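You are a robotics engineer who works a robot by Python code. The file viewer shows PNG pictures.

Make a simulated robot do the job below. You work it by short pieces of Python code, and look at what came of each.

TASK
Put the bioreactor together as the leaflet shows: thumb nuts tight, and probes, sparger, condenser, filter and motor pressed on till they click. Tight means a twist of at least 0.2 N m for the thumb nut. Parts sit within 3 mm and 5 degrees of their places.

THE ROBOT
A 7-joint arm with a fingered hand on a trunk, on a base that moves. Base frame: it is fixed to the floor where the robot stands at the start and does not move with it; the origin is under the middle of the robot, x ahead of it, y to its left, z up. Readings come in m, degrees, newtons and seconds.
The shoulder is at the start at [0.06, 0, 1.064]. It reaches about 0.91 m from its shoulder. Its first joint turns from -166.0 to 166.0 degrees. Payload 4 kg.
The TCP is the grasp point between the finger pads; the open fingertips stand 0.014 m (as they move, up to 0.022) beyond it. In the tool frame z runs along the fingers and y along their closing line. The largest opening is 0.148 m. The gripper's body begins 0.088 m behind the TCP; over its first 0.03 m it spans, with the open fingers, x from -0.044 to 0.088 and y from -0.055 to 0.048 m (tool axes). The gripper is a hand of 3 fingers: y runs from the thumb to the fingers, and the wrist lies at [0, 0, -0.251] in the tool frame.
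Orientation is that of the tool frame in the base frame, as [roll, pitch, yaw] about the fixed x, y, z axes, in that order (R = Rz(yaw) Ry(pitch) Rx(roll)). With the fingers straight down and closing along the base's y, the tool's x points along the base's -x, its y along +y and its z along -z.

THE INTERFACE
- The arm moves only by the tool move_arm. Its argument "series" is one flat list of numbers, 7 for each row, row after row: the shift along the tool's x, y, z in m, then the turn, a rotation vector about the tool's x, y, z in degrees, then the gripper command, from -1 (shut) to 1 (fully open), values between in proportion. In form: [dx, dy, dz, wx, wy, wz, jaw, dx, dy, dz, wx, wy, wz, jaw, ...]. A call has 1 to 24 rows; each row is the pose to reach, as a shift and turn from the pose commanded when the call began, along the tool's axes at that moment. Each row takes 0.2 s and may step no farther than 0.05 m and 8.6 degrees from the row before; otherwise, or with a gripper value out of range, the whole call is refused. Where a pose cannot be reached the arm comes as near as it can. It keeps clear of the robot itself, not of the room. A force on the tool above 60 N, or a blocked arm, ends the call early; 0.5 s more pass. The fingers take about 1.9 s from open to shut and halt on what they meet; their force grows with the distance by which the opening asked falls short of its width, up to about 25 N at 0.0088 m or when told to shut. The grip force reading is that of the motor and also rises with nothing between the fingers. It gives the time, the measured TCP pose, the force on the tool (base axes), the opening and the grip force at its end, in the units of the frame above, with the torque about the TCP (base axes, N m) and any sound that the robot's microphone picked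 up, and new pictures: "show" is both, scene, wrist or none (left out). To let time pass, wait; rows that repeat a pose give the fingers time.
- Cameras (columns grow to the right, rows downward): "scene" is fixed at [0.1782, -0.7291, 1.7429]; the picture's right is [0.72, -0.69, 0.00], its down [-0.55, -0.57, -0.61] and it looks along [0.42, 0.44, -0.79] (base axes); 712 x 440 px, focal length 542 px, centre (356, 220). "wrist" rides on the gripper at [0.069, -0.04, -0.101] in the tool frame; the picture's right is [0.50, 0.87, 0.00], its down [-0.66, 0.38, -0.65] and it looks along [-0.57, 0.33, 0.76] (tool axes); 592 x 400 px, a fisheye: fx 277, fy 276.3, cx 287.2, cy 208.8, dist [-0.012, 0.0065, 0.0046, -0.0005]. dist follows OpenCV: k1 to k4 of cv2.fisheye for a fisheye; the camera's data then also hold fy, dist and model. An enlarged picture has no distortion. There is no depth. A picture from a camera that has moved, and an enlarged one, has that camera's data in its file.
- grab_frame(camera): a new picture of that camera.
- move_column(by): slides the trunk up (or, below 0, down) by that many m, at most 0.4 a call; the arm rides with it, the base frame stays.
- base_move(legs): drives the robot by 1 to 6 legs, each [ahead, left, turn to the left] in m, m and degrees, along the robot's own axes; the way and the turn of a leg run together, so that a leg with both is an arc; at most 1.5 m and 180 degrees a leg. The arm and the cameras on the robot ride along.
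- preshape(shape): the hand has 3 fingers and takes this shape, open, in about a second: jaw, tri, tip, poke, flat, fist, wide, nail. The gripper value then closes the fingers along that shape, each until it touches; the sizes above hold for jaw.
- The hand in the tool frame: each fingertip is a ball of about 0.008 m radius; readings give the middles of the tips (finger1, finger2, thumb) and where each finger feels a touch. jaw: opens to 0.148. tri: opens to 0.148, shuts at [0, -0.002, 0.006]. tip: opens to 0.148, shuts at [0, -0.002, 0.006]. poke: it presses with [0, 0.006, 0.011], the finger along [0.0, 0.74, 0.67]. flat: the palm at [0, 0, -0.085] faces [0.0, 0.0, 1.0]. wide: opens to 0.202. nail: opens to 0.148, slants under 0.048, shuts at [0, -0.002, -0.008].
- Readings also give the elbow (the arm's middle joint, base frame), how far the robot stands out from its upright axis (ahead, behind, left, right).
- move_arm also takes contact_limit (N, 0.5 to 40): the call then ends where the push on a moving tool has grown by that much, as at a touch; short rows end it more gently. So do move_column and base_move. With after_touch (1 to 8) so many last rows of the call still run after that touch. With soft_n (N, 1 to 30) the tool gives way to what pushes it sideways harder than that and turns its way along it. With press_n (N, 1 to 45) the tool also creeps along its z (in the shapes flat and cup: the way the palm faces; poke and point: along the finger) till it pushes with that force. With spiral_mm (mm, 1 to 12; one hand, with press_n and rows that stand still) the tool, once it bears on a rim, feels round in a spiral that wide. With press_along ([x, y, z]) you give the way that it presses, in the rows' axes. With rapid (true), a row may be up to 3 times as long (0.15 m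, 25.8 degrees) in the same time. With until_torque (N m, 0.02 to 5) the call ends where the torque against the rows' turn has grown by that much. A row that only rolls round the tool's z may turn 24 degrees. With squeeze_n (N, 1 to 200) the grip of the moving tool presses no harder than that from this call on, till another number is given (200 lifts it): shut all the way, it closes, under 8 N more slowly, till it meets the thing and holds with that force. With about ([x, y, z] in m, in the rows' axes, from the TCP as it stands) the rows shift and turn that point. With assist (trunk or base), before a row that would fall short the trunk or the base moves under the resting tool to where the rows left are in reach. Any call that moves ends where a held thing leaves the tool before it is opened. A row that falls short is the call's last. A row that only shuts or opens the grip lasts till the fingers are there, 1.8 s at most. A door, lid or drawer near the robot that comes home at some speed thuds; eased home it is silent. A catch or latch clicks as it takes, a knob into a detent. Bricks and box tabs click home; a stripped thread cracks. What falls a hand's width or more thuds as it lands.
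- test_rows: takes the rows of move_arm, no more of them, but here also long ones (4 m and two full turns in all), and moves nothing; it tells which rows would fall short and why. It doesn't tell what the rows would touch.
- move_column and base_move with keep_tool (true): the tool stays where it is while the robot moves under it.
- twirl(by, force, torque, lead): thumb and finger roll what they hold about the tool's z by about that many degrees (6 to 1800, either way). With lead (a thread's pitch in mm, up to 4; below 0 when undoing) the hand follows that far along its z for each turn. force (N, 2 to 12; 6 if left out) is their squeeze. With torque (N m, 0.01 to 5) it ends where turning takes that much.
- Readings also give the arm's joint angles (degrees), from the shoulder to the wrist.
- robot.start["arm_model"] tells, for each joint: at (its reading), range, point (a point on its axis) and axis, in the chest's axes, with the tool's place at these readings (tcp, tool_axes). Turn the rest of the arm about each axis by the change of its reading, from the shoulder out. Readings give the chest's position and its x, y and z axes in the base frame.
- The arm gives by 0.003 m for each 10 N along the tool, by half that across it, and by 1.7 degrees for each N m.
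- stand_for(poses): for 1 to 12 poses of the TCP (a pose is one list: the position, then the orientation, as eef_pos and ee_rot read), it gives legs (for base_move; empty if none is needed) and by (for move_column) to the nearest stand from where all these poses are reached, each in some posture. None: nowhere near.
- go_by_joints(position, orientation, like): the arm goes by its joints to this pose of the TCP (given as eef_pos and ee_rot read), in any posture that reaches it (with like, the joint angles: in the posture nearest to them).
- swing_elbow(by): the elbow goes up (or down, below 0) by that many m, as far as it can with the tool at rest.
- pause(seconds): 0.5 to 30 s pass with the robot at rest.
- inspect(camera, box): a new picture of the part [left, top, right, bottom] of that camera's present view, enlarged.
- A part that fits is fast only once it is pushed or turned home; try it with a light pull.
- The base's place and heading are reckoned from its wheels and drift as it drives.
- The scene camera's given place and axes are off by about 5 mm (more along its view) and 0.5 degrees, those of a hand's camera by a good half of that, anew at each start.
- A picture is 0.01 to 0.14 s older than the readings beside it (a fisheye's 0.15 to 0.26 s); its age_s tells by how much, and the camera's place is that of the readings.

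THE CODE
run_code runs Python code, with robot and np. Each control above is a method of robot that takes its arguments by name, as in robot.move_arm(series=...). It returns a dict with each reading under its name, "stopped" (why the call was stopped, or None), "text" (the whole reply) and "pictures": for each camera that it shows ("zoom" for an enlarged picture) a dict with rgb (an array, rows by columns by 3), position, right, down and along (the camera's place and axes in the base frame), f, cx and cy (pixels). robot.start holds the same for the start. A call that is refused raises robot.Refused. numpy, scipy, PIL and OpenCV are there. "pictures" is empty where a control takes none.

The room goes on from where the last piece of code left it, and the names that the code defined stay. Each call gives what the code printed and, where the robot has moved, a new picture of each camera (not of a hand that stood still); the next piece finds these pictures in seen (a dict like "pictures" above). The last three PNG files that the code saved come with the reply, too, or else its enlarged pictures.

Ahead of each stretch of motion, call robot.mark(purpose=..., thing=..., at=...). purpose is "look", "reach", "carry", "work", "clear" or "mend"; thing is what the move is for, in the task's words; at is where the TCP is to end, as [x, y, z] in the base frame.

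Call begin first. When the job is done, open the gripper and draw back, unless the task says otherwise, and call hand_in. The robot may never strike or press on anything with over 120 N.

Request:
begin()

```text
The code runs in /workdir/runs/start0.
time_s: 0.0
eef_pos: [0.1623, -0.2793, 1.1627]
ee_rot: [180.0, 0.0, 180.0]
wrist_force: [-0.5, 0.1, 0.1]
moment: [0.0, 0.01, 0.02]
opening: 0.1477
grip_force: 0.1
shape: jaw
fingertips: [[0.0715, 0.0412, 0.0054], [-0.0716, 0.0409, 0.0064], [0.0, -0.0813, 0.0068]]
joint angles: [-15.4, -31.0, -55.7, 105.3, -25.3, 93.1, -127.5]
elbow: [-0.0833, -0.0705, 1.3632]
trunk travel left (down, up): [-0.499, 0.091]
robot x, y, heading: [-0.0005, 0.0011, -0.2]
stands out: [0.261, 0.285, 0.311, 0.369]
chest position: [-0.0016, -0.0009, 1.0631]
chest axes: [[1.0, 0.0, 0.0001], [0.0, 1.0, 0.0], [-0.0001, 0.0, 1.0]]
at 0 s; pictures: scene, wrist
```

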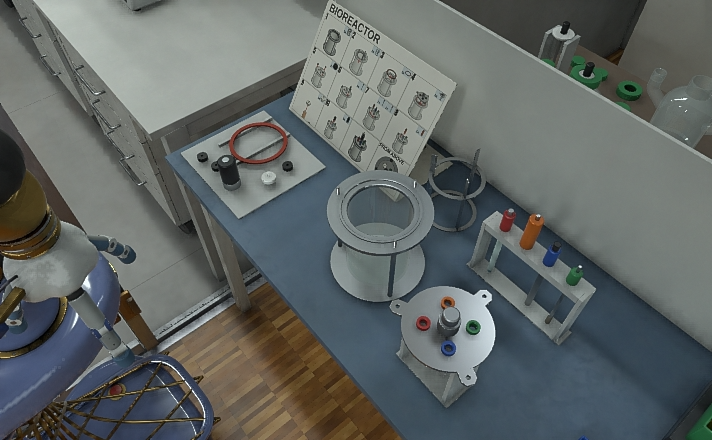

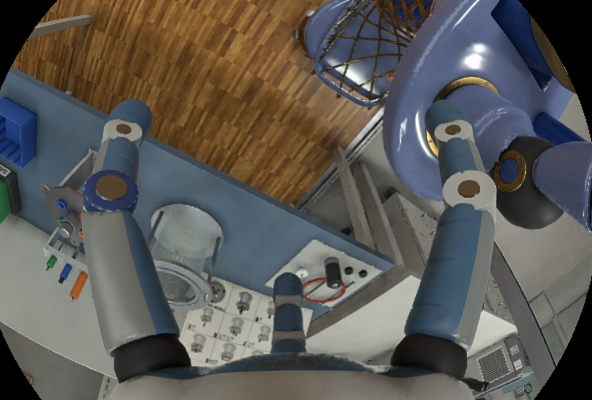

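```python
import numpy as np, json
from PIL import Image
print({k:v for k,v in robot.start.items() if k not in('pictures','text')})
sc=robot.start['pictures']['scene']
print({k:v for k,v in sc.items() if k!='rgb'})
def insp(cam,box,name):
    r=robot.inspect(camera=cam,box=box)
    p=r['pictures']['zoom']
    Image.fromarray(p['rgb']).save(name+'.png')
    return p
p=insp('scene',[280,0,470,200],'leaf')
print(p['rgb'].shape,{k:v for k,v in p.items() if k!='rgb'})
p=insp('scene',[170,100,340,230],'tray')
p=insp('scene',[370,260,520,420],'lid')
```

```text
{'stopped': None, 'time_s': 0.0, 'eef_pos': [0.1623, -0.2793, 1.1627], 'ee_rot': [180.0, 0.0, 180.0], 'wrist_force': [-0.5, 0.1, 0.1], 'moment': [0.0, 0.01, 0.02], 'opening': 0.1477, 'grip_force': 0.1, 'shape': 'jaw', 'fingertips': [[0.0715, 0.0412, 0.0054], [-0.0716, 0.0409, 0.0064], [0.0, -0.0813, 0.0068]], 'joint angles': [-15.4, -31.0, -55.7, 105.3, -25.3, 93.1, -127.5], 'elbow': [-0.0833, -0.0705, 1.3632], 'trunk travel left (down, up)': [-0.499, 0.091], 'robot x, y, heading': [-0.0005, 0.0011, -0.2], 'stands out': [0.261, 0.285, 0.311, 0.369], 'chest position': [-0.0016, -0.0009, 1.0631], 'chest axes': [[1.0, 0.0, 0.0001], [0.0, 1.0, 0.0], [-0.0001, 0.0, 1.0]], 'arm_model': {'at': [-15.45, -31.03, -55.75, 105.29, -25.26, 93.09, -127.53], 'range': [[-164.0, 164.0], [-84.0, 118.0], [-147.0, 147.0], [2.0, 147.0], [-164.0, 164.0], [-115.0, 115.0], [-172.0, 172.0]], 'point': [[0.0601, 0.0, -0.1617], [0.0601, 0.0, 0.0002], [0.0099, -0.0139, 0.0867], [-0.0821, -0.0706, 0.2992], [-0.0111, -0.1448, 0.3378], [0.163, -0.2786, 0.3496], [0.163, -0.2786, 0.2796]], 'axis': [[-0.0001, 0.0, -1.0], [-0.2663, 0.9639, 0.0], [-0.4968, -0.1373, 0.8569], [0.5328, 0.7312, 0.426], [0.7918, -0.6084, 0.0538], [0.6093, 0.793, 0.0], [-0.0001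, 0.0, -1.0]], 'slides': [False, False, False, False, False, False, False], 'tcp': [0.163, -0.2786, 0.0989], 'tool_axes': [[-1.0, 0.0002, 0.0001], [0.0002, 1.0, 0.0], [-0.0001, 0.0, -1.0]]}}
{'position': array([ 0.1782, -0.7291,  1.7429]), 'right': array([ 0.7232, -0.6907,  0.    ]), 'down': array([-0.5453, -0.571 , -0.6137]), 'along': array([ 0.4239,  0.4438, -0.7895]), 'f': 541.9, 'cx': 356.0, 'cy': 220.0, 'age_s': 0.055}
(440, 712, 3) {'position': array([ 0.1782, -0.7291,  1.7429]), 'right': array([ 0.7232, -0.6907,  0.    ]), 'down': array([-0.5453, -0.571 , -0.6137]), 'along': array([ 0.4239,  0.4438, -0.7895]), 'f': 1192.1, 'cx': 314.2, 'cy': 484.0, 'age_s': 0.055}
at 0 s; pictures: leaf.png, tray.png, lid.png
```

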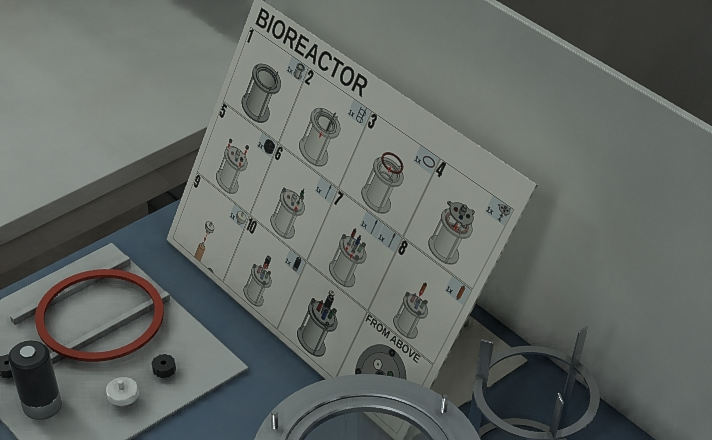

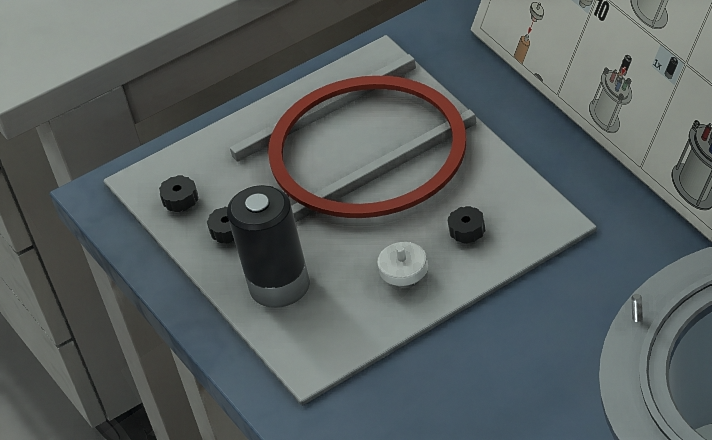

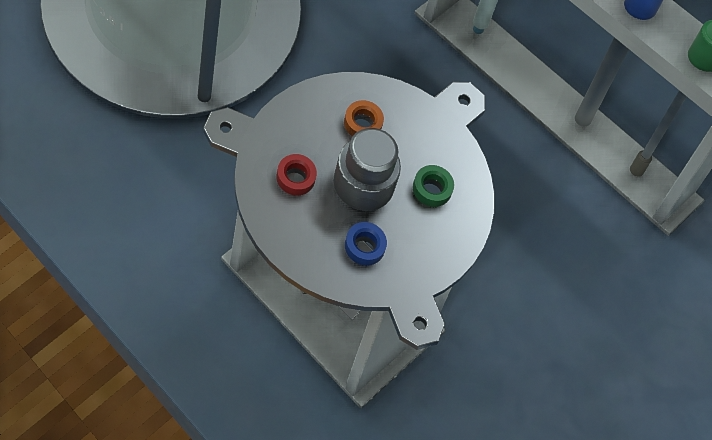

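```python
p=insp('scene',[300,10,418,83],'l1')
p=insp('scene',[285,50,403,123],'l2')
p=insp('scene',[345,70,463,143],'l3')
```

```text
at 0 s; pictures: l1.png, l2.png, l3.png
```

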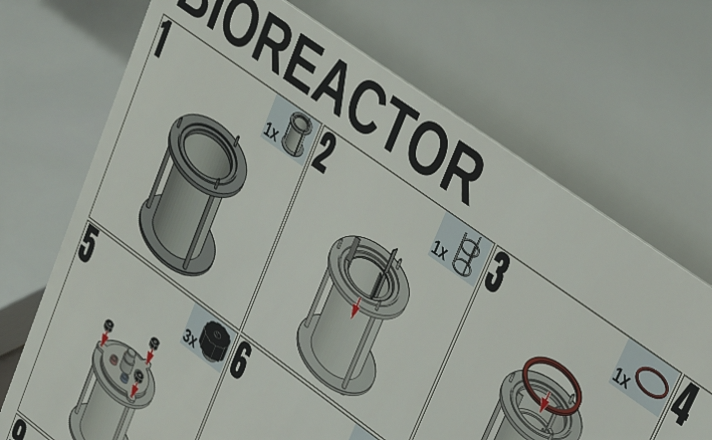

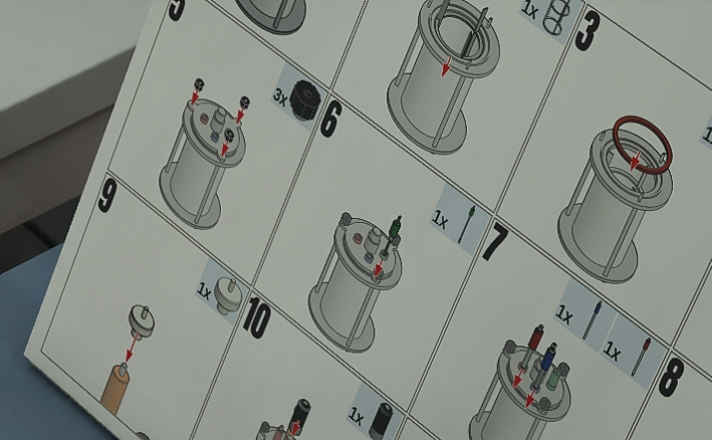

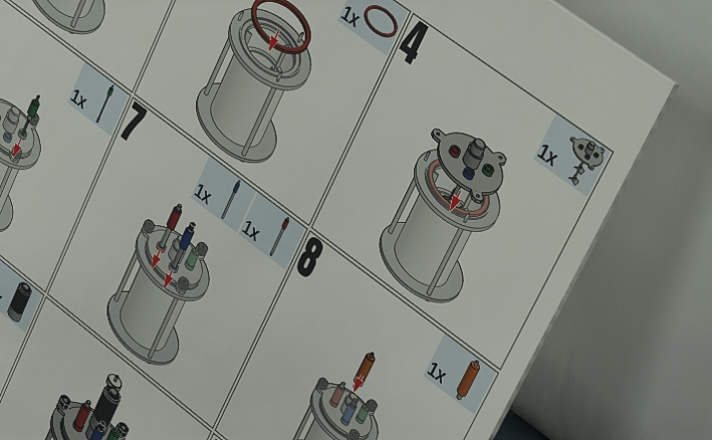

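```python
p=insp('scene',[315,110,433,183],'l4')
p=insp('scene',[320,160,440,310],'ves')
p=insp('scene',[460,195,610,350],'rack')
```

```text
at 0 s; pictures: l4.png, ves.png, rack.png
```

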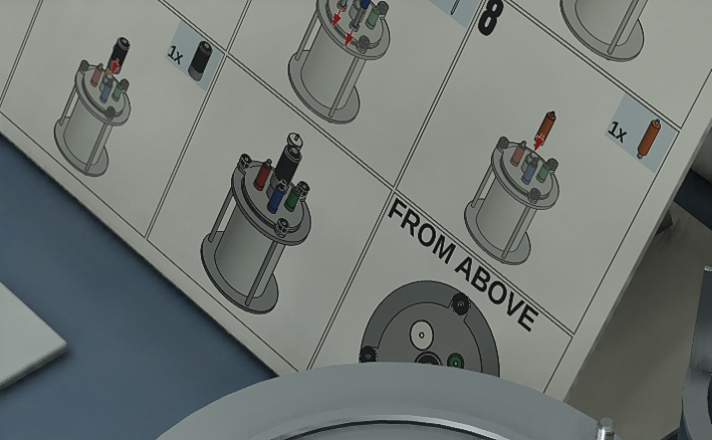

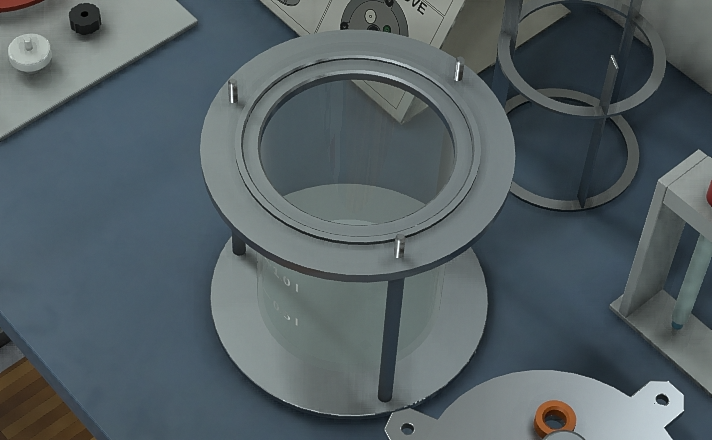

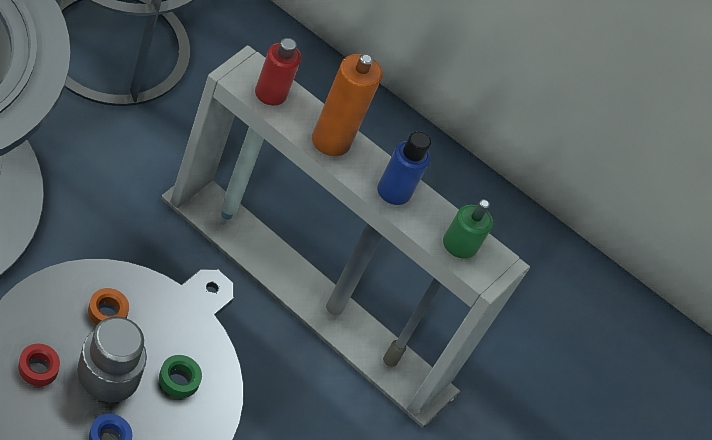

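```python
p=insp('scene',[400,140,520,240],'baf')
p=insp('scene',[335,25,395,75],'l5')
p=insp('scene',[350,130,430,200],'l6')
```

```text
at 0 s; pictures: baf.png, l5.png, l6.png
```

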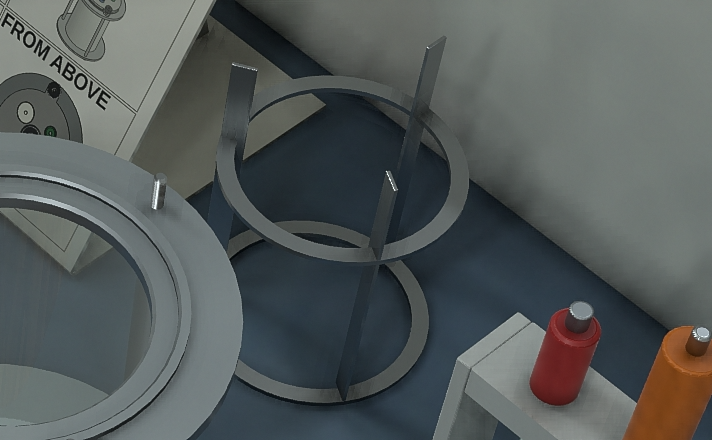

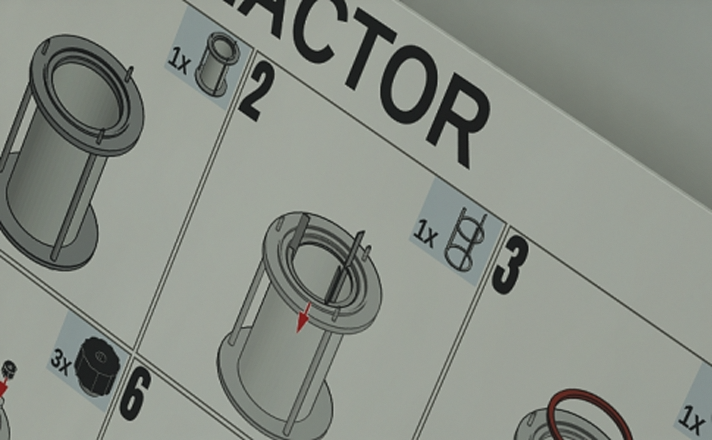

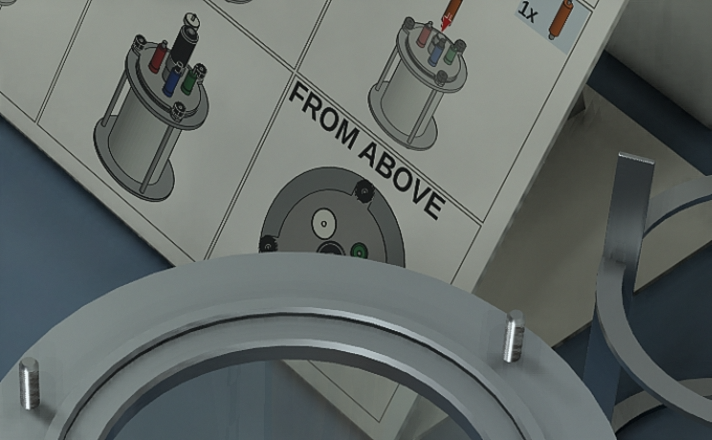

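```python
import pickle, cv2
from scipy.spatial.transform import Rotation as Rot
P={}
def insp(cam,box,name,save=True):
    r=robot.inspect(camera=cam,box=box)
    p=r['pictures']['zoom']
    P[name]=p
    if save: Image.fromarray(p['rgb']).save(name+'.png')
    return p
def ray(p,u,v):
    x=(u-p['cx'])/p['f']; y=(v-p['cy'])/p.get('fy',p['f'])
    if p.get('dist') is not None and np.any(np.array(p['dist'])!=0):
        td=np.hypot(x,y); k=p['dist']; t=td
        for _ in range(20):
            t=td/(1+k[0]*t**2+k[1]*t**4+k[2]*t**6+k[3]*t**8)
        s=np.sin(t)/max(td,1e-9)
        d=x*s*np.array(p['right'])+y*s*np.array(p['down'])+np.cos(t)*np.array(p['along'])
    else:
        d=x*np.array(p['right'])+y*np.array(p['down'])+np.array(p['along'])
    return np.array(p['position'],float),d/np.linalg.norm(d)
def proj(p,X):
    X=np.atleast_2d(X)-np.array(p['position'])
    M=np.linalg.inv(np.array([p['right'],p['down'],p['along']]).T)
    c=X@M.T
    if p.get('dist') is not None and np.any(np.array(p['dist'])!=0):
        r=np.hypot(c[:,0],c[:,1]); t=np.arctan2(r,c[:,2]); k=p['dist']
        td=t*(1+k[0]*t**2+k[1]*t**4+k[2]*t**6+k[3]*t**8)
        x=c[:,0]/r*td; y=c[:,1]/r*td
    else:
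        x=c[:,0]/c[:,2]; y=c[:,1]/c[:,2]
    return np.stack([p['cx']+p['f']*x,p['cy']+p.get('fy',p['f'])*y],1)
def onz(p,u,v,z):
    o,d=ray(p,u,v); return o+d*(z-o[2])/d[2]
def tri(obs):
    A=np.zeros((3,3));b=np.zeros(3);L=[]
    for p,u,v in obs:
        o,d=ray(p,u,v);M=np.eye(3)-np.outer(d,d);A+=M;b+=M@o;L.append((o,M))
    X=np.linalg.solve(A,b)
    return X,[round(float(np.linalg.norm(M@(X-o)))*1000,1) for o,M in L]
np.set_printoptions(precision=4,suppress=True)
w=robot.start['pictures']['wrist']
print({k:v for k,v in w.items() if k!='rgb'})
p=insp('wrist',[285,225,400,320],'w_tray')
print(p['rgb'].shape,{k:v for k,v in p.items() if k!='rgb'})
p=insp('wrist',[130,190,250,330],'w_ves')
p=insp('wrist',[20,150,130,310],'w_lid')
insp('scene',[170,100,340,230],'tray',0);insp('scene',[370,260,520,420],'lid',0);insp('scene',[320,160,440,310],'ves',0);insp('scene',[460,195,610,350],'rack',0);insp('scene',[400,140,520,240],'baf',0);
```

```text
{'position': array([ 0.0945, -0.3164,  1.2636]), 'right': array([-0.4989,  0.8666, -0.0001]), 'down': array([0.6556, 0.3775, 0.654 ]), 'along': array([ 0.5668,  0.3262, -0.7565]), 'f': 277.0, 'cx': 287.2, 'cy': 208.8, 'fy': 276.3, 'dist': array([-0.012 ,  0.0065,  0.0046, -0.0005]), 'model': 'fisheye', 'age_s': 0.239}
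(592, 592, 3) {'position': array([ 0.0945, -0.3164,  1.2636]), 'right': array([-0.4989,  0.8666, -0.0001]), 'down': array([0.6556, 0.3775, 0.654 ]), 'along': array([ 0.5668,  0.3262, -0.7565]), 'f': 1263.8, 'cx': 10.5, 'cy': -28.7, 'age_s': 0.239}
at 0 s; pictures: w_tray.png, w_ves.png, w_lid.png
```

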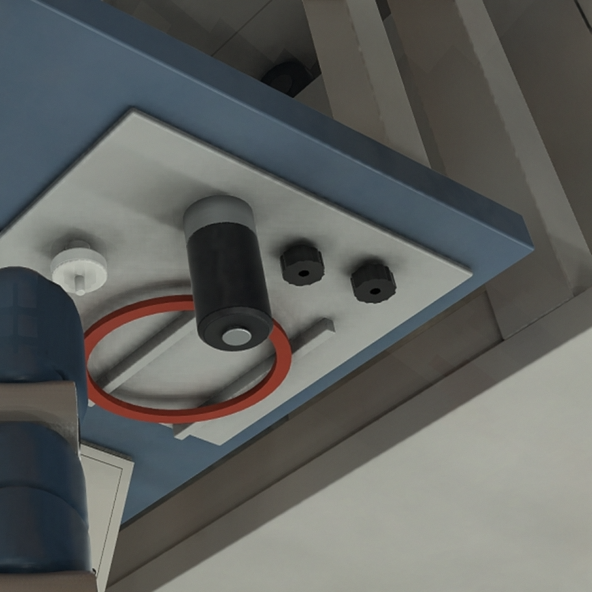

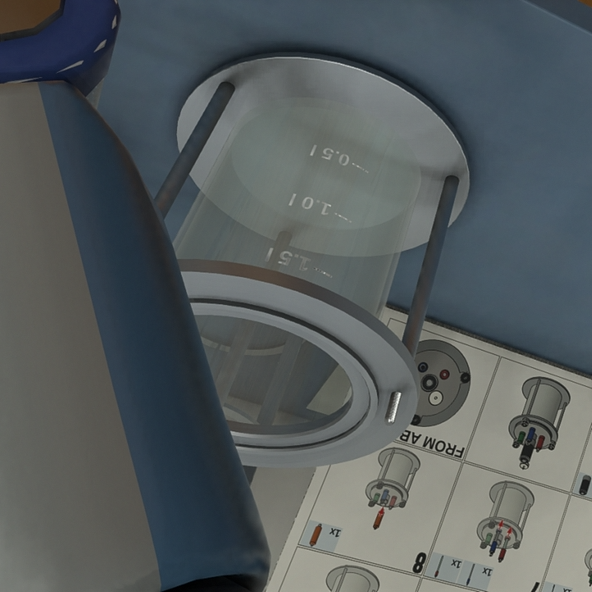

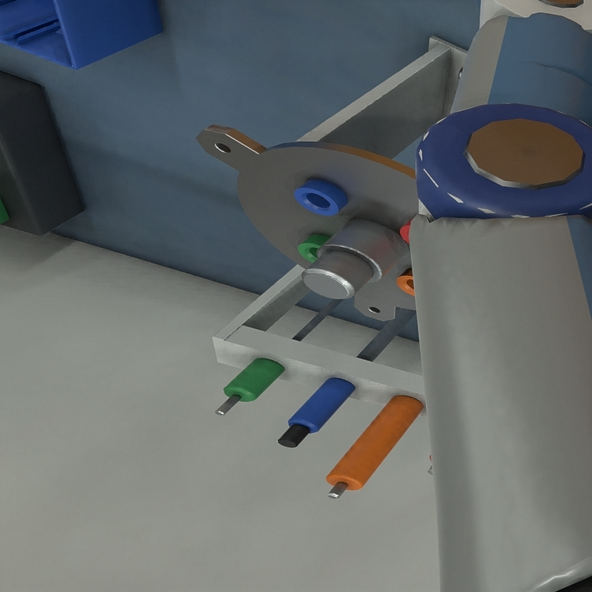

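```python
T={}
def t(name,*obs):
    X,e=tri([(P[a],u,v) for a,u,v in obs]);T[name]=X;print(name,X,e)
t('tray_c1',('tray',104,180),('w_tray',473,273))
t('tray_c2',('tray',303,400),('w_tray',133,110))
t('table_corner',('tray',51,191),('w_tray',534,247))
t('motor_top',('tray',257,202),('w_tray',236,337))
t('nutA',('tray',177,188),('w_tray',375,292))
t('nutB',('tray',224,219),('w_tray',304,273))
t('filter_top',('tray',401,250),('w_tray',80,292))
t('stud1',('ves',232,82),('w_ves',392,420))
t('lid_top',('lid',374,149),('w_lid',328,284))
t('lid_h1',('lid',420,323),('w_lid',223,147))
t('lid_h2',('lid',464,100),('w_lid',374,310))
t('blueport',('lid',366,240),('w_lid',319,200))
t('green_top',('rack',485,203),('w_lid',220,412))
t('blue_top',('rack',419,139),('w_lid',288,442))
t('orange_top',('rack',366,59),('w_lid',334,494))
t('rack_c',('rack',529,266),('w_lid',218,363))
p=insp('wrist',[203,270,233,305],'w_above')
```

```text
tray_c1 [0.5219 0.261  0.7882] [2.3, 2.3]
tray_c2 [ 0.5086 -0.001   0.7817] [2.0, 2.0]
table_corner [0.4906 0.2859 0.7798] [1.7, 1.7]
motor_top [0.5541 0.0878 0.8716] [2.5, 2.5]
nutA [0.5484 0.1987 0.8074] [2.6, 2.6]
nutB [0.5556 0.1505 0.8067] [2.2, 2.2]
filter_top [0.6216 0.0317 0.8202] [3.5, 3.5]
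stud1 [ 0.6197 -0.2153  0.9755] [2.9, 2.9]
lid_top [ 0.5663 -0.5386  0.9858] [2.9, 2.9]
lid_h1 [ 0.5238 -0.6159  0.9431] [2.8, 2.8]
lid_h2 [ 0.6533 -0.5442  0.9448] [3.5, 3.5]
blueport [ 0.5366 -0.5645  0.9498] [2.5, 2.5]
green_top [ 0.7911 -0.6286  0.9837] [3.2, 3.2]
blue_top [ 0.7936 -0.5781  0.9941] [2.9, 2.9]
orange_top [ 0.7969 -0.5287  1.0232] [3.0, 3.0]
rack_c [ 0.8075 -0.6653  0.9393] [4.2, 4.2]
at 0 s; pictures: w_above.png
```

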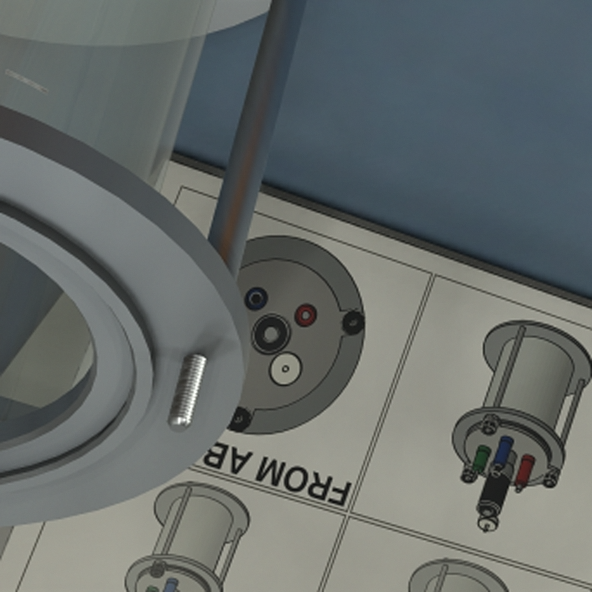

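```python
def fitc(pts):
    pts=np.array(pts)[:,:2];A=np.c_[2*pts,np.ones(len(pts))];s=np.linalg.lstsq(A,(pts**2).sum(1),rcond=None)[0]
    r=np.sqrt(s[2]+s[0]**2+s[1]**2);return s[:2],r,np.abs(np.linalg.norm(pts-s[:2],axis=1)-r).max()
def pol(c,X): 
    d=np.array(X)[:2]-c; return round(np.hypot(*d),4),round(np.degrees(np.arctan2(d[1],d[0])),1)
st=[onz(P['ves'],u,v,0.9755) for u,v in [(232,82),(459,59),(399,238)]]
c,r,e=fitc(st);print('studs',st,c,r,[pol(c,s) for s in st])
for z in (0.955,0.96):
  print('flange',fitc([onz(P['ves'],u,v,z) for u,v in [(200,150),(358,30),(515,150),(358,273),(250,62),(470,65)]]))
  print('bore',fitc([onz(P['ves'],u,v,z) for u,v in [(258,148),(358,73),(457,148),(358,226)]]))
hs=[onz(P['lid'],u,v,0.944) for u,v in [(225,127),(464,100),(420,323)]]
c,r,e=fitc(hs);print('holes',hs,c,r,[pol(c,s) for s in hs])
for n,(u,v) in dict(red=(296,172),orange=(364,116),green=(433,184),blue=(366,241)).items():
    print(n,pol(c,onz(P['lid'],u,v,0.952)))
print('cage bottom',fitc([onz(P['baf'],u,v,0.782) for u,v in [(429,318),(322,402),(240,378),(305,220),(400,372)]]))
for z in (0.88,0.9,0.92):
  print('cage mid',z,fitc([onz(P['baf'],u,v,z) for u,v in [(469,172),(342,75),(216,160),(350,261),(250,225)]]))
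print('gasket',fitc([onz(P['tray'],u,v,0.80) for u,v in [(268,150),(370,76),(466,135),(365,212)]]),fitc([onz(P['tray'],u,v,0.80) for u,v in [(281,150),(370,84),(453,137),(365,203)]]))
p=insp('scene',[335,160,430,260],'ves2')
p=insp('scene',[225,110,300,175],'gask')
p=insp('scene',[385,330,480,420],'stand')
```

```text
studs [array([ 0.6181, -0.2188,  0.9755]), array([ 0.738 , -0.3059,  0.9755]), array([ 0.6067, -0.3779,  0.9755])] [ 0.6499 -0.301 ] 0.08818072195274657 [(np.float64(0.0882), np.float64(111.2)), (np.float64(0.0882), np.float64(-3.2)), (np.float64(0.0882), np.float64(-119.3))]
flange (array([ 0.6528, -0.2996]), np.float64(0.10001612301189579), np.float64(0.001487715532014558))
bore (array([ 0.6507, -0.3007]), np.float64(0.06295699085890859), np.float64(0.0004046173120397789))
flange (array([ 0.6498, -0.3023]), np.float64(0.09938142239625901), np.float64(0.0014782745145520276))
bore (array([ 0.6477, -0.3034]), np.float64(0.06255746686563964), np.float64(0.00040204961745650414))
holes [array([ 0.5315, -0.4587,  0.944 ]), array([ 0.6508, -0.5468,  0.944 ]), array([ 0.521 , -0.6178,  0.944 ])] [ 0.5631 -0.5407] 0.08790183618996353 [(np.float64(0.0879), np.float64(111.1)), (np.float64(0.0879), np.float64(-4.0)), (np.float64(0.0879), np.float64(-118.7))]
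red (np.float64(0.0401), np.float64(131.5))
orange (np.float64(0.0407), np.float64(41.0))
green (np.float64(0.0395), np.float64(-50.0))
blue (np.float64(0.0401), np.float64(-138.7))
cage bottom (array([ 0.8681, -0.3148]), np.float64(0.060504797746036905), np.float64(0.0013754899932922754))
cage mid 0.88 (array([ 0.8779, -0.3099]), np.float64(0.06152278344726815), np.float64(0.00041841478218362926))
cage mid 0.9 (array([ 0.8617, -0.3196]), np.float64(0.060096829490907604), np.float64(0.00040871690798833377))
cage mid 0.92 (array([ 0.8455, -0.3294]), np.float64(0.0586708755345428), np.float64(0.0003990190337942248))
gasket (array([0.6788, 0.1459]), np.float64(0.07173435864986082), np.float64(0.00041974823796769867)) (array([0.6788, 0.1459]), np.float64(0.06253226769524477), np.float64(0.00013640118098391663))
at 0 s; pictures: ves2.png, gask.png, stand.png
```

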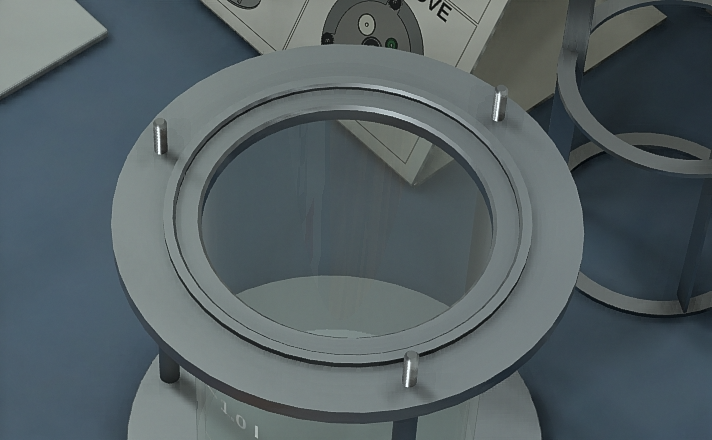

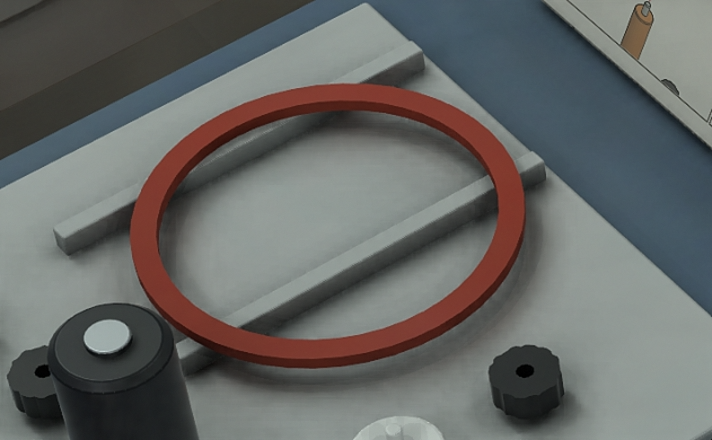

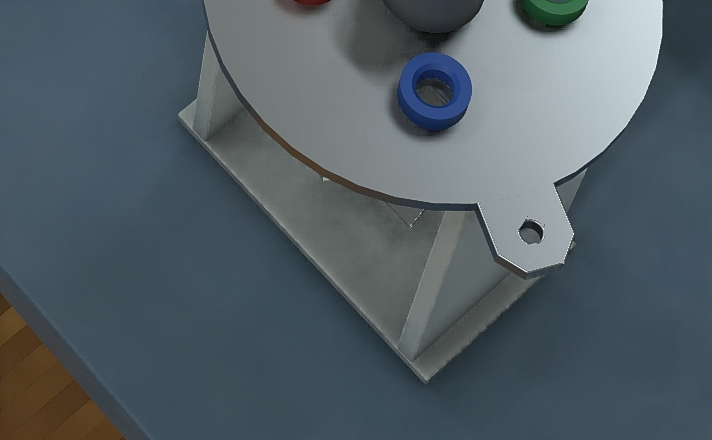

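```python
p=insp('scene',[0,190,200,420],'hand0')
for z in (0.92,0.93,0.94,0.95):
    pts=[onz(P['baf'],u,v,z) for u,v in [(243,67),(436,42),(391,180)]]
    c,r,e=fitc(pts);print(z,c,r,[pol(c,s) for s in pts])
p=insp('scene',[420,142,495,237],'baf2')
p=insp('scene',[350,42,380,80],'l7')
```

```text
0.92 [ 0.8856 -0.3049] 0.05557471856828596 [(np.float64(0.0556), np.float64(117.0)), (np.float64(0.0556), np.float64(-4.2)), (np.float64(0.0556), np.float64(-123.7))]
0.93 [ 0.877  -0.3101] 0.05489936653803934 [(np.float64(0.0549), np.float64(117.0)), (np.float64(0.0549), np.float64(-4.2)), (np.float64(0.0549), np.float64(-123.7))]
0.94 [ 0.8684 -0.3152] 0.05422401450780812 [(np.float64(0.0542), np.float64(117.0)), (np.float64(0.0542), np.float64(-4.2)), (np.float64(0.0542), np.float64(-123.7))]
0.95 [ 0.8598 -0.3204] 0.05354866247756128 [(np.float64(0.0535), np.float64(117.0)), (np.float64(0.0535), np.float64(-4.2)), (np.float64(0.0535), np.float64(-123.7))]
at 0 s; pictures: hand0.png, baf2.png, l7.png
```

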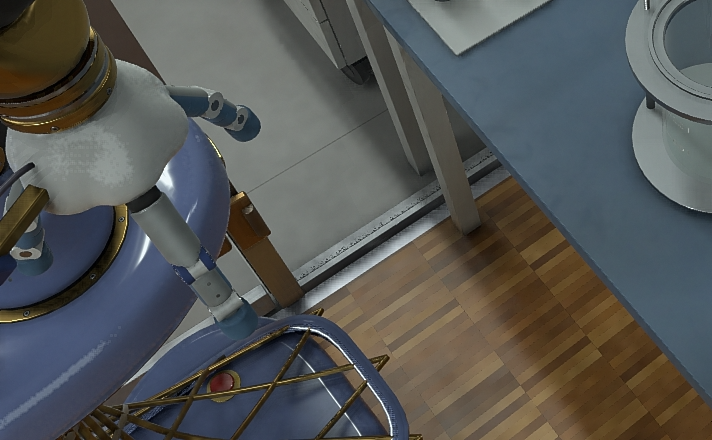

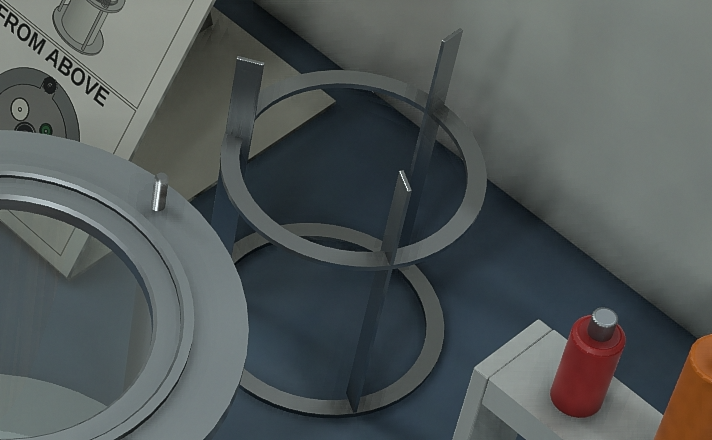

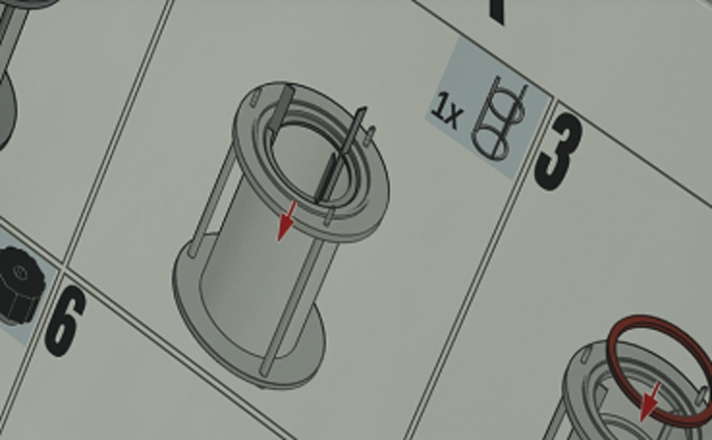

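```python
P['s0']=sc
for u,v in [(167,156),(290,308),(400,437)]: print('front',onz(sc,u,v,0.78))
for u,v in [(485,183),(600,268),(711,352)]: print('back',onz(sc,u,v,0.78))
for u,v in [(445,3),(580,85),(711,166)]:
    o,d=ray(sc,u,v); print('walltop at x=.95,1.0',o+d*(0.95-o[0])/d[0],o+d*(1.0-o[0])/d[0])
print('vbase',fitc([onz(P['ves'],u,v,0.786) for u,v in [(210,298),(488,300),(350,415),(250,385),(450,385)]]))
for u,v in [(333,0),(457,82),(290,108),(397,201)]: print('leaf',onz(sc,u,v,0.78),onz(sc,u,v,1.0))
poses=[[0.868,-0.315,0.895,180,0,206],[0.868,-0.315,1.10,180,0,206],[0.679,0.146,0.80,180,0,206],[0.548,0.199,0.80,180,0,180],
[0.563,-0.541,1.19,180,0,180],[0.79,-0.63,0.96,180,0,180],[0.79,-0.63,1.13,180,0,180],[0.68,-0.33,1.19,180,0,180]]
r=robot.stand_for(poses=poses);print(r['text'])
r=robot.stand_for(poses=poses[:5]);print(r['text'])
```

```text
front [0.4952 0.281  0.78  ]
front [ 0.446  -0.2578  0.78  ]
front [ 0.424  -0.5812  0.78  ]
back [ 0.9939 -0.319   0.78  ]
back [ 0.9784 -0.6353  0.78  ]
back [ 0.9625 -0.8806  0.78  ]
walltop at x=.95,1.0 [ 0.95   -0.1622  1.1915] [ 1.     -0.1255  1.1557]
walltop at x=.95,1.0 [ 0.95   -0.459   1.1707] [ 1.     -0.4415  1.1336]
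walltop at x=.95,1.0 [ 0.95   -0.69    1.1524] [ 1.     -0.6875  1.1142]
vbase (array([ 0.6498, -0.3009]), np.float64(0.10038047413435419), np.float64(0.0021686284132971384))
leaf [1.2734 0.5271 0.78  ] [1.0232 0.2401 1.    ]
leaf [ 1.2389 -0.0289  0.78  ] [ 0.9966 -0.1889  1.    ]
leaf [0.8299 0.2095 0.78  ] [ 0.681  -0.0049  1.    ]
leaf [ 0.8023 -0.2131  0.78  ] [ 0.6597 -0.331   1.    ]
legs: [[0.375, -0.3, 0.0]]
by: 0.0
legs: [[0.375, -0.225, 0.0]]
by: 0.0
at 0 s; pictures: scene, wrist
```

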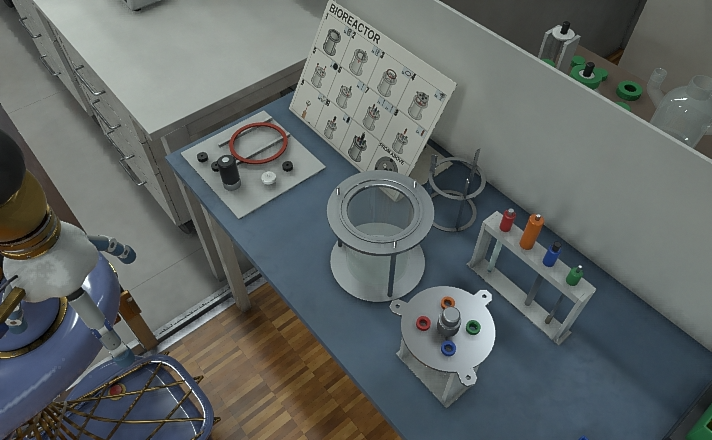

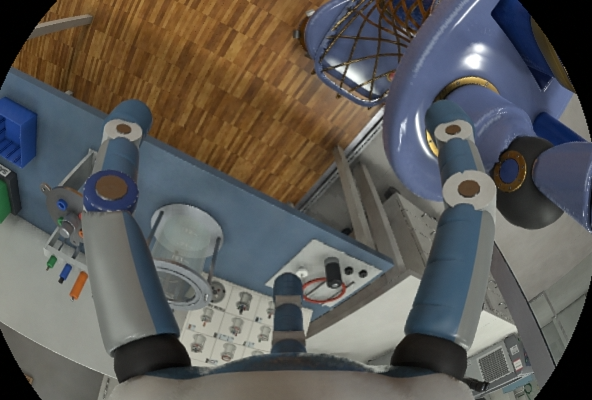

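```python
p=insp('wrist',[280,0,480,200],'w_body')
p=insp('wrist',[0,0,300,220],'w_floor')
p=insp('scene',[0,220,330,440],'s_body')
```

```text
at 0 s; pictures: w_body.png, w_floor.png, s_body.png
```

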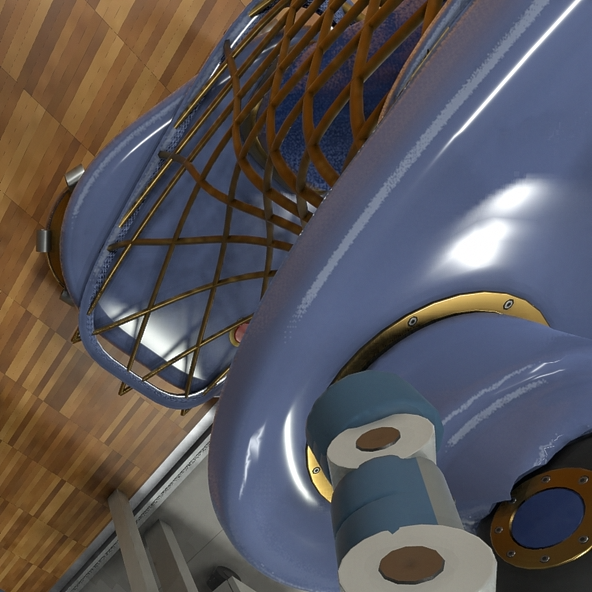

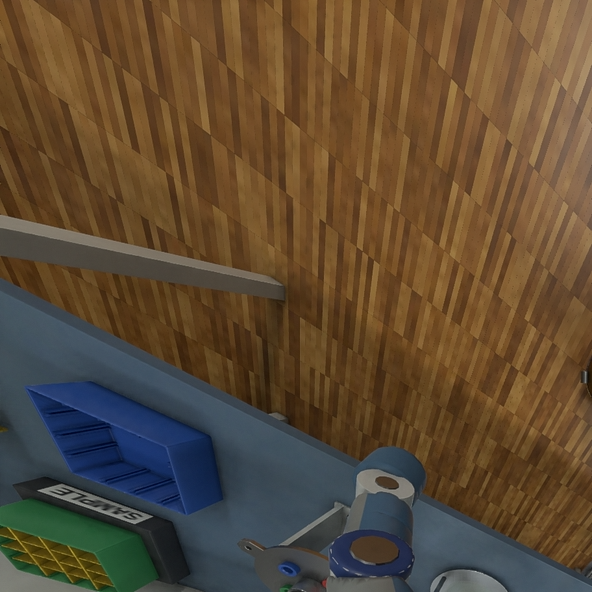

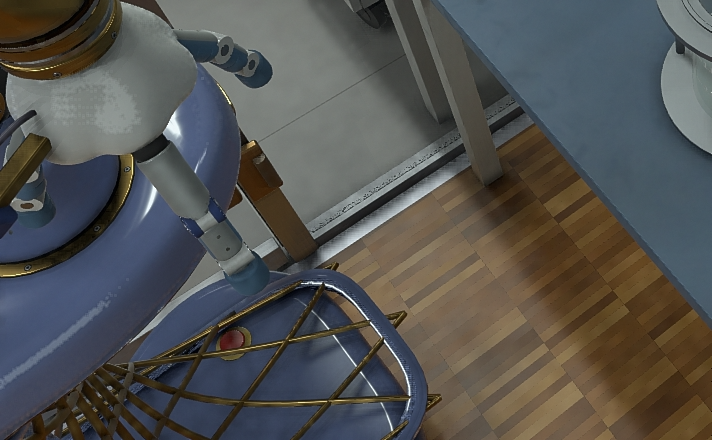

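```python
for u,v in [(211,450),(220,370),(260,280),(330,190),(225,540)]:
    print('w',[onz(P['w_body'],u,v,z) for z in (0.9,0.85,0.8,0.7)])
for u,v in [(240,150),(225,225),(150,320),(70,395),(220,95)]:
    print('s',[onz(P['s_body'],u,v,z) for z in (0.9,0.85,0.8,0.7)])
t('basket',('w_body',75,340),('s_body',440,398))
t('basket2',('w_body',122,393),('s_body',404,314))
t('leg',('w_body',115,490),('s_body',490,183))
print(onz(P['w_floor'],283,290,0))
```

```text
w [array([ 0.1594, -0.1156,  0.9   ]), array([ 0.1684, -0.088 ,  0.85  ]), array([ 0.1773, -0.0604,  0.8   ]), array([ 0.1952, -0.0052,  0.7   ])]
w [array([ 0.1142, -0.1506,  0.9   ]), array([ 0.1169, -0.1278,  0.85  ]), array([ 0.1196, -0.105 ,  0.8   ]), array([ 0.125 , -0.0594,  0.7   ])]
w [array([ 0.0637, -0.1667,  0.9   ]), array([ 0.0595, -0.1461,  0.85  ]), array([ 0.0553, -0.1255,  0.8   ]), array([ 0.0468, -0.0843,  0.7   ])]
w [array([ 0.014 , -0.1653,  0.9   ]), array([ 0.0029, -0.1445,  0.85  ]), array([-0.0081, -0.1238,  0.8   ]), array([-0.0303, -0.0822,  0.7   ])]
w [array([ 0.2134, -0.0478,  0.9   ]), array([ 0.2297, -0.0109,  0.85  ]), array([0.2461, 0.026 , 0.8   ]), array([0.2787, 0.0999, 0.7   ])]
s [array([ 0.2104, -0.0875,  0.9   ]), array([ 0.2123, -0.0495,  0.85  ]), array([ 0.2143, -0.0114,  0.8   ]), array([0.2181, 0.0647, 0.7   ])]
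s [array([ 0.165 , -0.1448,  0.9   ]), array([ 0.1643, -0.1101,  0.85  ]), array([ 0.1635, -0.0754,  0.8   ]), array([ 0.1619, -0.0061,  0.7   ])]
s [array([ 0.0808, -0.1791,  0.9   ]), array([ 0.075 , -0.1465,  0.85  ]), array([ 0.0692, -0.1139,  0.8   ]), array([ 0.0577, -0.0486,  0.7   ])]
s [array([ 0.0091, -0.1926,  0.9   ]), array([-0.001 , -0.1608,  0.85  ]), array([-0.011, -0.129,  0.8  ]), array([-0.0311, -0.0653,  0.7   ])]
s [array([ 0.2259, -0.0221,  0.9   ]), array([0.2288, 0.0198, 0.85  ]), array([0.2316, 0.0618, 0.8   ]), array([0.2373, 0.1456, 0.7   ])]
basket [ 0.244  -0.1198  0.2296] [3.4, 3.4]
basket2 [0.2749 0.0106 0.2407] [3.7, 3.7]
leg [ 0.541   0.2341 -0.0111] [3.2, 3.2]
[ 0.455  -1.2017  0.    ]
at 0 s; pictures: none, as the robot has not moved
```

```python
am=robot.start['arm_model']
AT=np.array(am['at']);RG=np.array(am['range']);PT=np.array(am['point']);AX=np.array(am['axis']);AX/=np.linalg.norm(AX,axis=1)[:,None]
TC=np.array(am['tcp']);TA=np.array(am['tool_axes']).T
def fk(q):
    R=np.eye(3);t_=np.zeros(3);pts=[]
    for i in range(7):
        pts.append(R@PT[i]+t_)
        Ri=Rot.from_rotvec(AX[i]*np.radians(q[i]-AT[i])).as_matrix()
        t_=R@(PT[i]-Ri@PT[i])+t_;R=R@Ri
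    return R@TC+t_,R@TA,pts
from scipy.optimize import least_squares
def RY(yaw): return Rot.from_euler('xyz',[180,0,yaw],degrees=True).as_matrix()
def ik(p,R,q0):
    def f(q):
        a,b,_=fk(q);return np.r_[(a-p)*1000,Rot.from_matrix(b@R.T).as_rotvec()*300,(q-q0)*0.003]
    s=least_squares(f,np.clip(q0,RG[:,0]+1e-3,RG[:,1]-1e-3),bounds=(RG[:,0],RG[:,1]));return s.x,np.linalg.norm(s.fun[:6])
tg=dict(cage=(0.868,-0.315,0.895,206),cageup=(0.84,-0.315,1.105,206),gask=(0.679,0.146,0.80,206),nutA=(0.548,0.199,0.80,180),nutC=(0.69,0.0,0.80,180),
 lidup=(0.563,-0.541,1.19,180),green=(0.79,-0.63,0.96,180),greenup=(0.79,-0.63,1.12,180),over=(0.68,-0.33,1.17,180),stud=(0.607,-0.378,0.98,180))
for st_ in [(0.2,-0.28),(0.21,-0.31)]:
    ch=np.array([st_[0],st_[1],1.063+0.085]);print(st_)
    for k,(x,y,z,yw) in tg.items():
        q,e=ik(np.array([x,y,z])-ch,RY(yw),AT);print(k,q.round(0),round(e,1),(fk(q)[2][3]+ch).round(2), np.linalg.norm(np.array([x,y,z+0.251])-ch-[0.06,0,0]).round(3))
```

```text
(0.2, -0.28)
cage [  -4.   62.  -15.   60.   15.   60. -127.] 0.0 [ 0.57 -0.27  1.28] 0.609
cageup [  -7.   44.  -22.   56.   15.   82. -127.] 0.0 [ 0.52 -0.26  1.37] 0.617
gask [-52.  70. -13.  61.  16.  50. -79.] 0.0 [ 0.47 -0.03  1.23] 0.605
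nutA [-70.  65. -18.  75.  24.  44. -46.] 0.0 [0.38 0.02 1.26] 0.567
nutC [-45.  59. -17.  89.  25.  36. -74.] 0.0 [ 0.49 -0.07  1.29] 0.522
lidup [  -3.   10.  -49.   96.    8.   77. -138.] 0.0 [ 0.34 -0.3   1.48] 0.496
green [  26.   64.  -20.   45.   19.   74. -131.] 0.0 [ 0.54 -0.43  1.27] 0.638
greenup [  29.   66.  -48.   13.   45.  104. -128.] 7.0 [ 0.53 -0.46  1.26] 0.673
over [ -25.   14.  -38.   94.    9.   75. -105.] 0.0 [ 0.37 -0.25  1.47] 0.503
stud [ -14.   19.  -33.  125.   16.   40. -121.] 0.0 [ 0.4  -0.27  1.46] 0.37
(0.21, -0.31)
cage [  -7.   60.  -15.   64.   15.   58. -124.] 0.0 [ 0.58 -0.28  1.29] 0.598
cageup [ -11.   42.  -23.   61.   15.   80. -125.] 0.0 [ 0.52 -0.28  1.38] 0.607
gask [-54.  73. -13.  54.  16.  54. -75.] 0.0 [ 0.47 -0.05  1.21] 0.62
nutA [-71.  68. -18.  68.  23.  48. -42.] 0.0 [ 0.39 -0.01  1.24] 0.588
nutC [-48.  60. -17.  86.  24.  37. -71.] 0.0 [ 0.48 -0.09  1.29] 0.531
lidup [ -12.    4.  -53.  102.    3.   76. -131.] 0.0 [ 0.32 -0.33  1.48] 0.474
green [  22.   58.  -21.   58.   19.   68. -131.] 0.0 [ 0.55 -0.43  1.3 ] 0.614
greenup [  24.   53.  -23.   36.   19.   93. -128.] 0.0 [ 0.53 -0.44  1.32] 0.65
over [-30.  11. -38.  97.   7.  74. -99.] 0.0 [ 0.36 -0.28  1.47] 0.493
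stud [ -19.   17.  -34.  128.   15.   39. -115.] 0.0 [ 0.4  -0.29  1.46] 0.354
at 0 s; pictures: none, as the robot has not moved
```

```python
LAST={}
def show(r):
    global LAST
    LAST=r
    keys=['time_s','eef_pos','ee_rot','wrist_force','moment','opening','grip_force']
    print({k:r.get(k) for k in keys},'stopped:',r.get('stopped'))
    return r
robot.mark(purpose='reach',thing='baffle cage',at=[0.37,-0.6,1.25])
r=show(robot.move_column(by=0.085))
r=robot.base_move(legs=[[0.21,-0.32,0]]);LAST=r;print(r['text'])
```

```text
{'time_s': 1.6, 'eef_pos': [0.1634, -0.2778, 1.247], 'ee_rot': [180.0, 0.0, 180.0], 'wrist_force': [0.2, 0.5, -0.1], 'moment': [0.04, -0.01, 0.01], 'opening': 0.1477, 'grip_force': 0.1} stopped: None
time_s: 4.2
eef_pos: [0.3753, -0.5986, 1.2469]
ee_rot: [180.0, 0.0, 180.0]
wrist_force: [-0.2, 0.1, 0.1]
moment: [0.0, 0.03, -0.03]
opening: 0.1477
grip_force: 0.1
shape: jaw
fingertips: [[0.0715, 0.0412, 0.0054], [-0.0716, 0.0409, 0.0064], [0.0, -0.0813, 0.0068]]
joint angles: [-15.4, -30.9, -55.8, 105.1, -25.1, 93.1, -127.7]
elbow: [0.1302, -0.3907, 1.4452]
trunk travel left (down, up): [-0.583, 0.007]
robot x, y, heading: [0.2073, -0.3223, -0.3]
stands out: [0.261, 0.346, 0.311, 0.37]
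chest position: [0.2128, -0.3209, 1.1476]
chest axes: [[1.0, 0.0005, -0.0002], [-0.0005, 1.0, 0.0003], [0.0002, -0.0003, 1.0]]
at 4 s; pictures: scene, wrist
```

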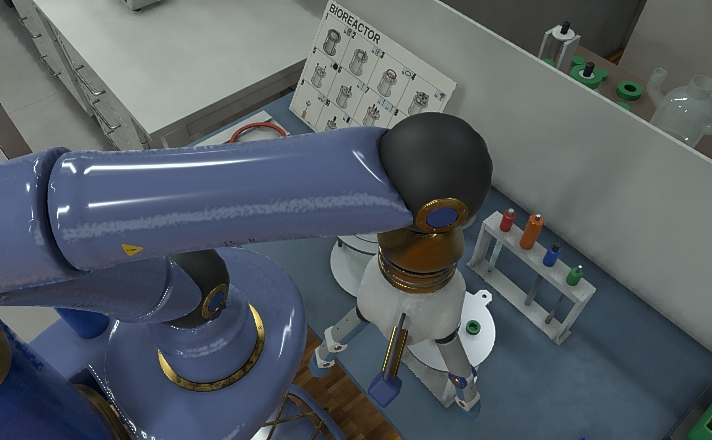

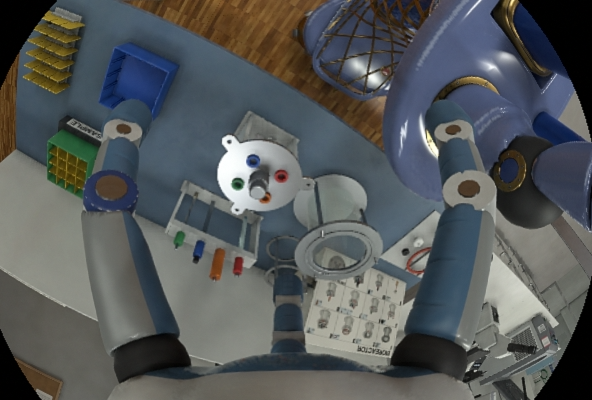

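```python
POSE={}
def pose_of(r): 
    return np.array(r['eef_pos'],float),Rot.from_euler('xyz',r['ee_rot'],degrees=True).as_matrix()
_insp=insp
def insp(cam,box,name,save=True):
    p=_insp(cam,box,name,save);p['cam']=cam;POSE[name]=pose_of(LAST);return p
p=insp('wrist',[210,110,320,220],'a_lid')
p=insp('wrist',[280,170,395,285],'a_ves')
p=insp('wrist',[160,175,275,290],'a_rack')
```

```text
at 4 s; pictures: a_lid.png, a_ves.png, a_rack.png
```

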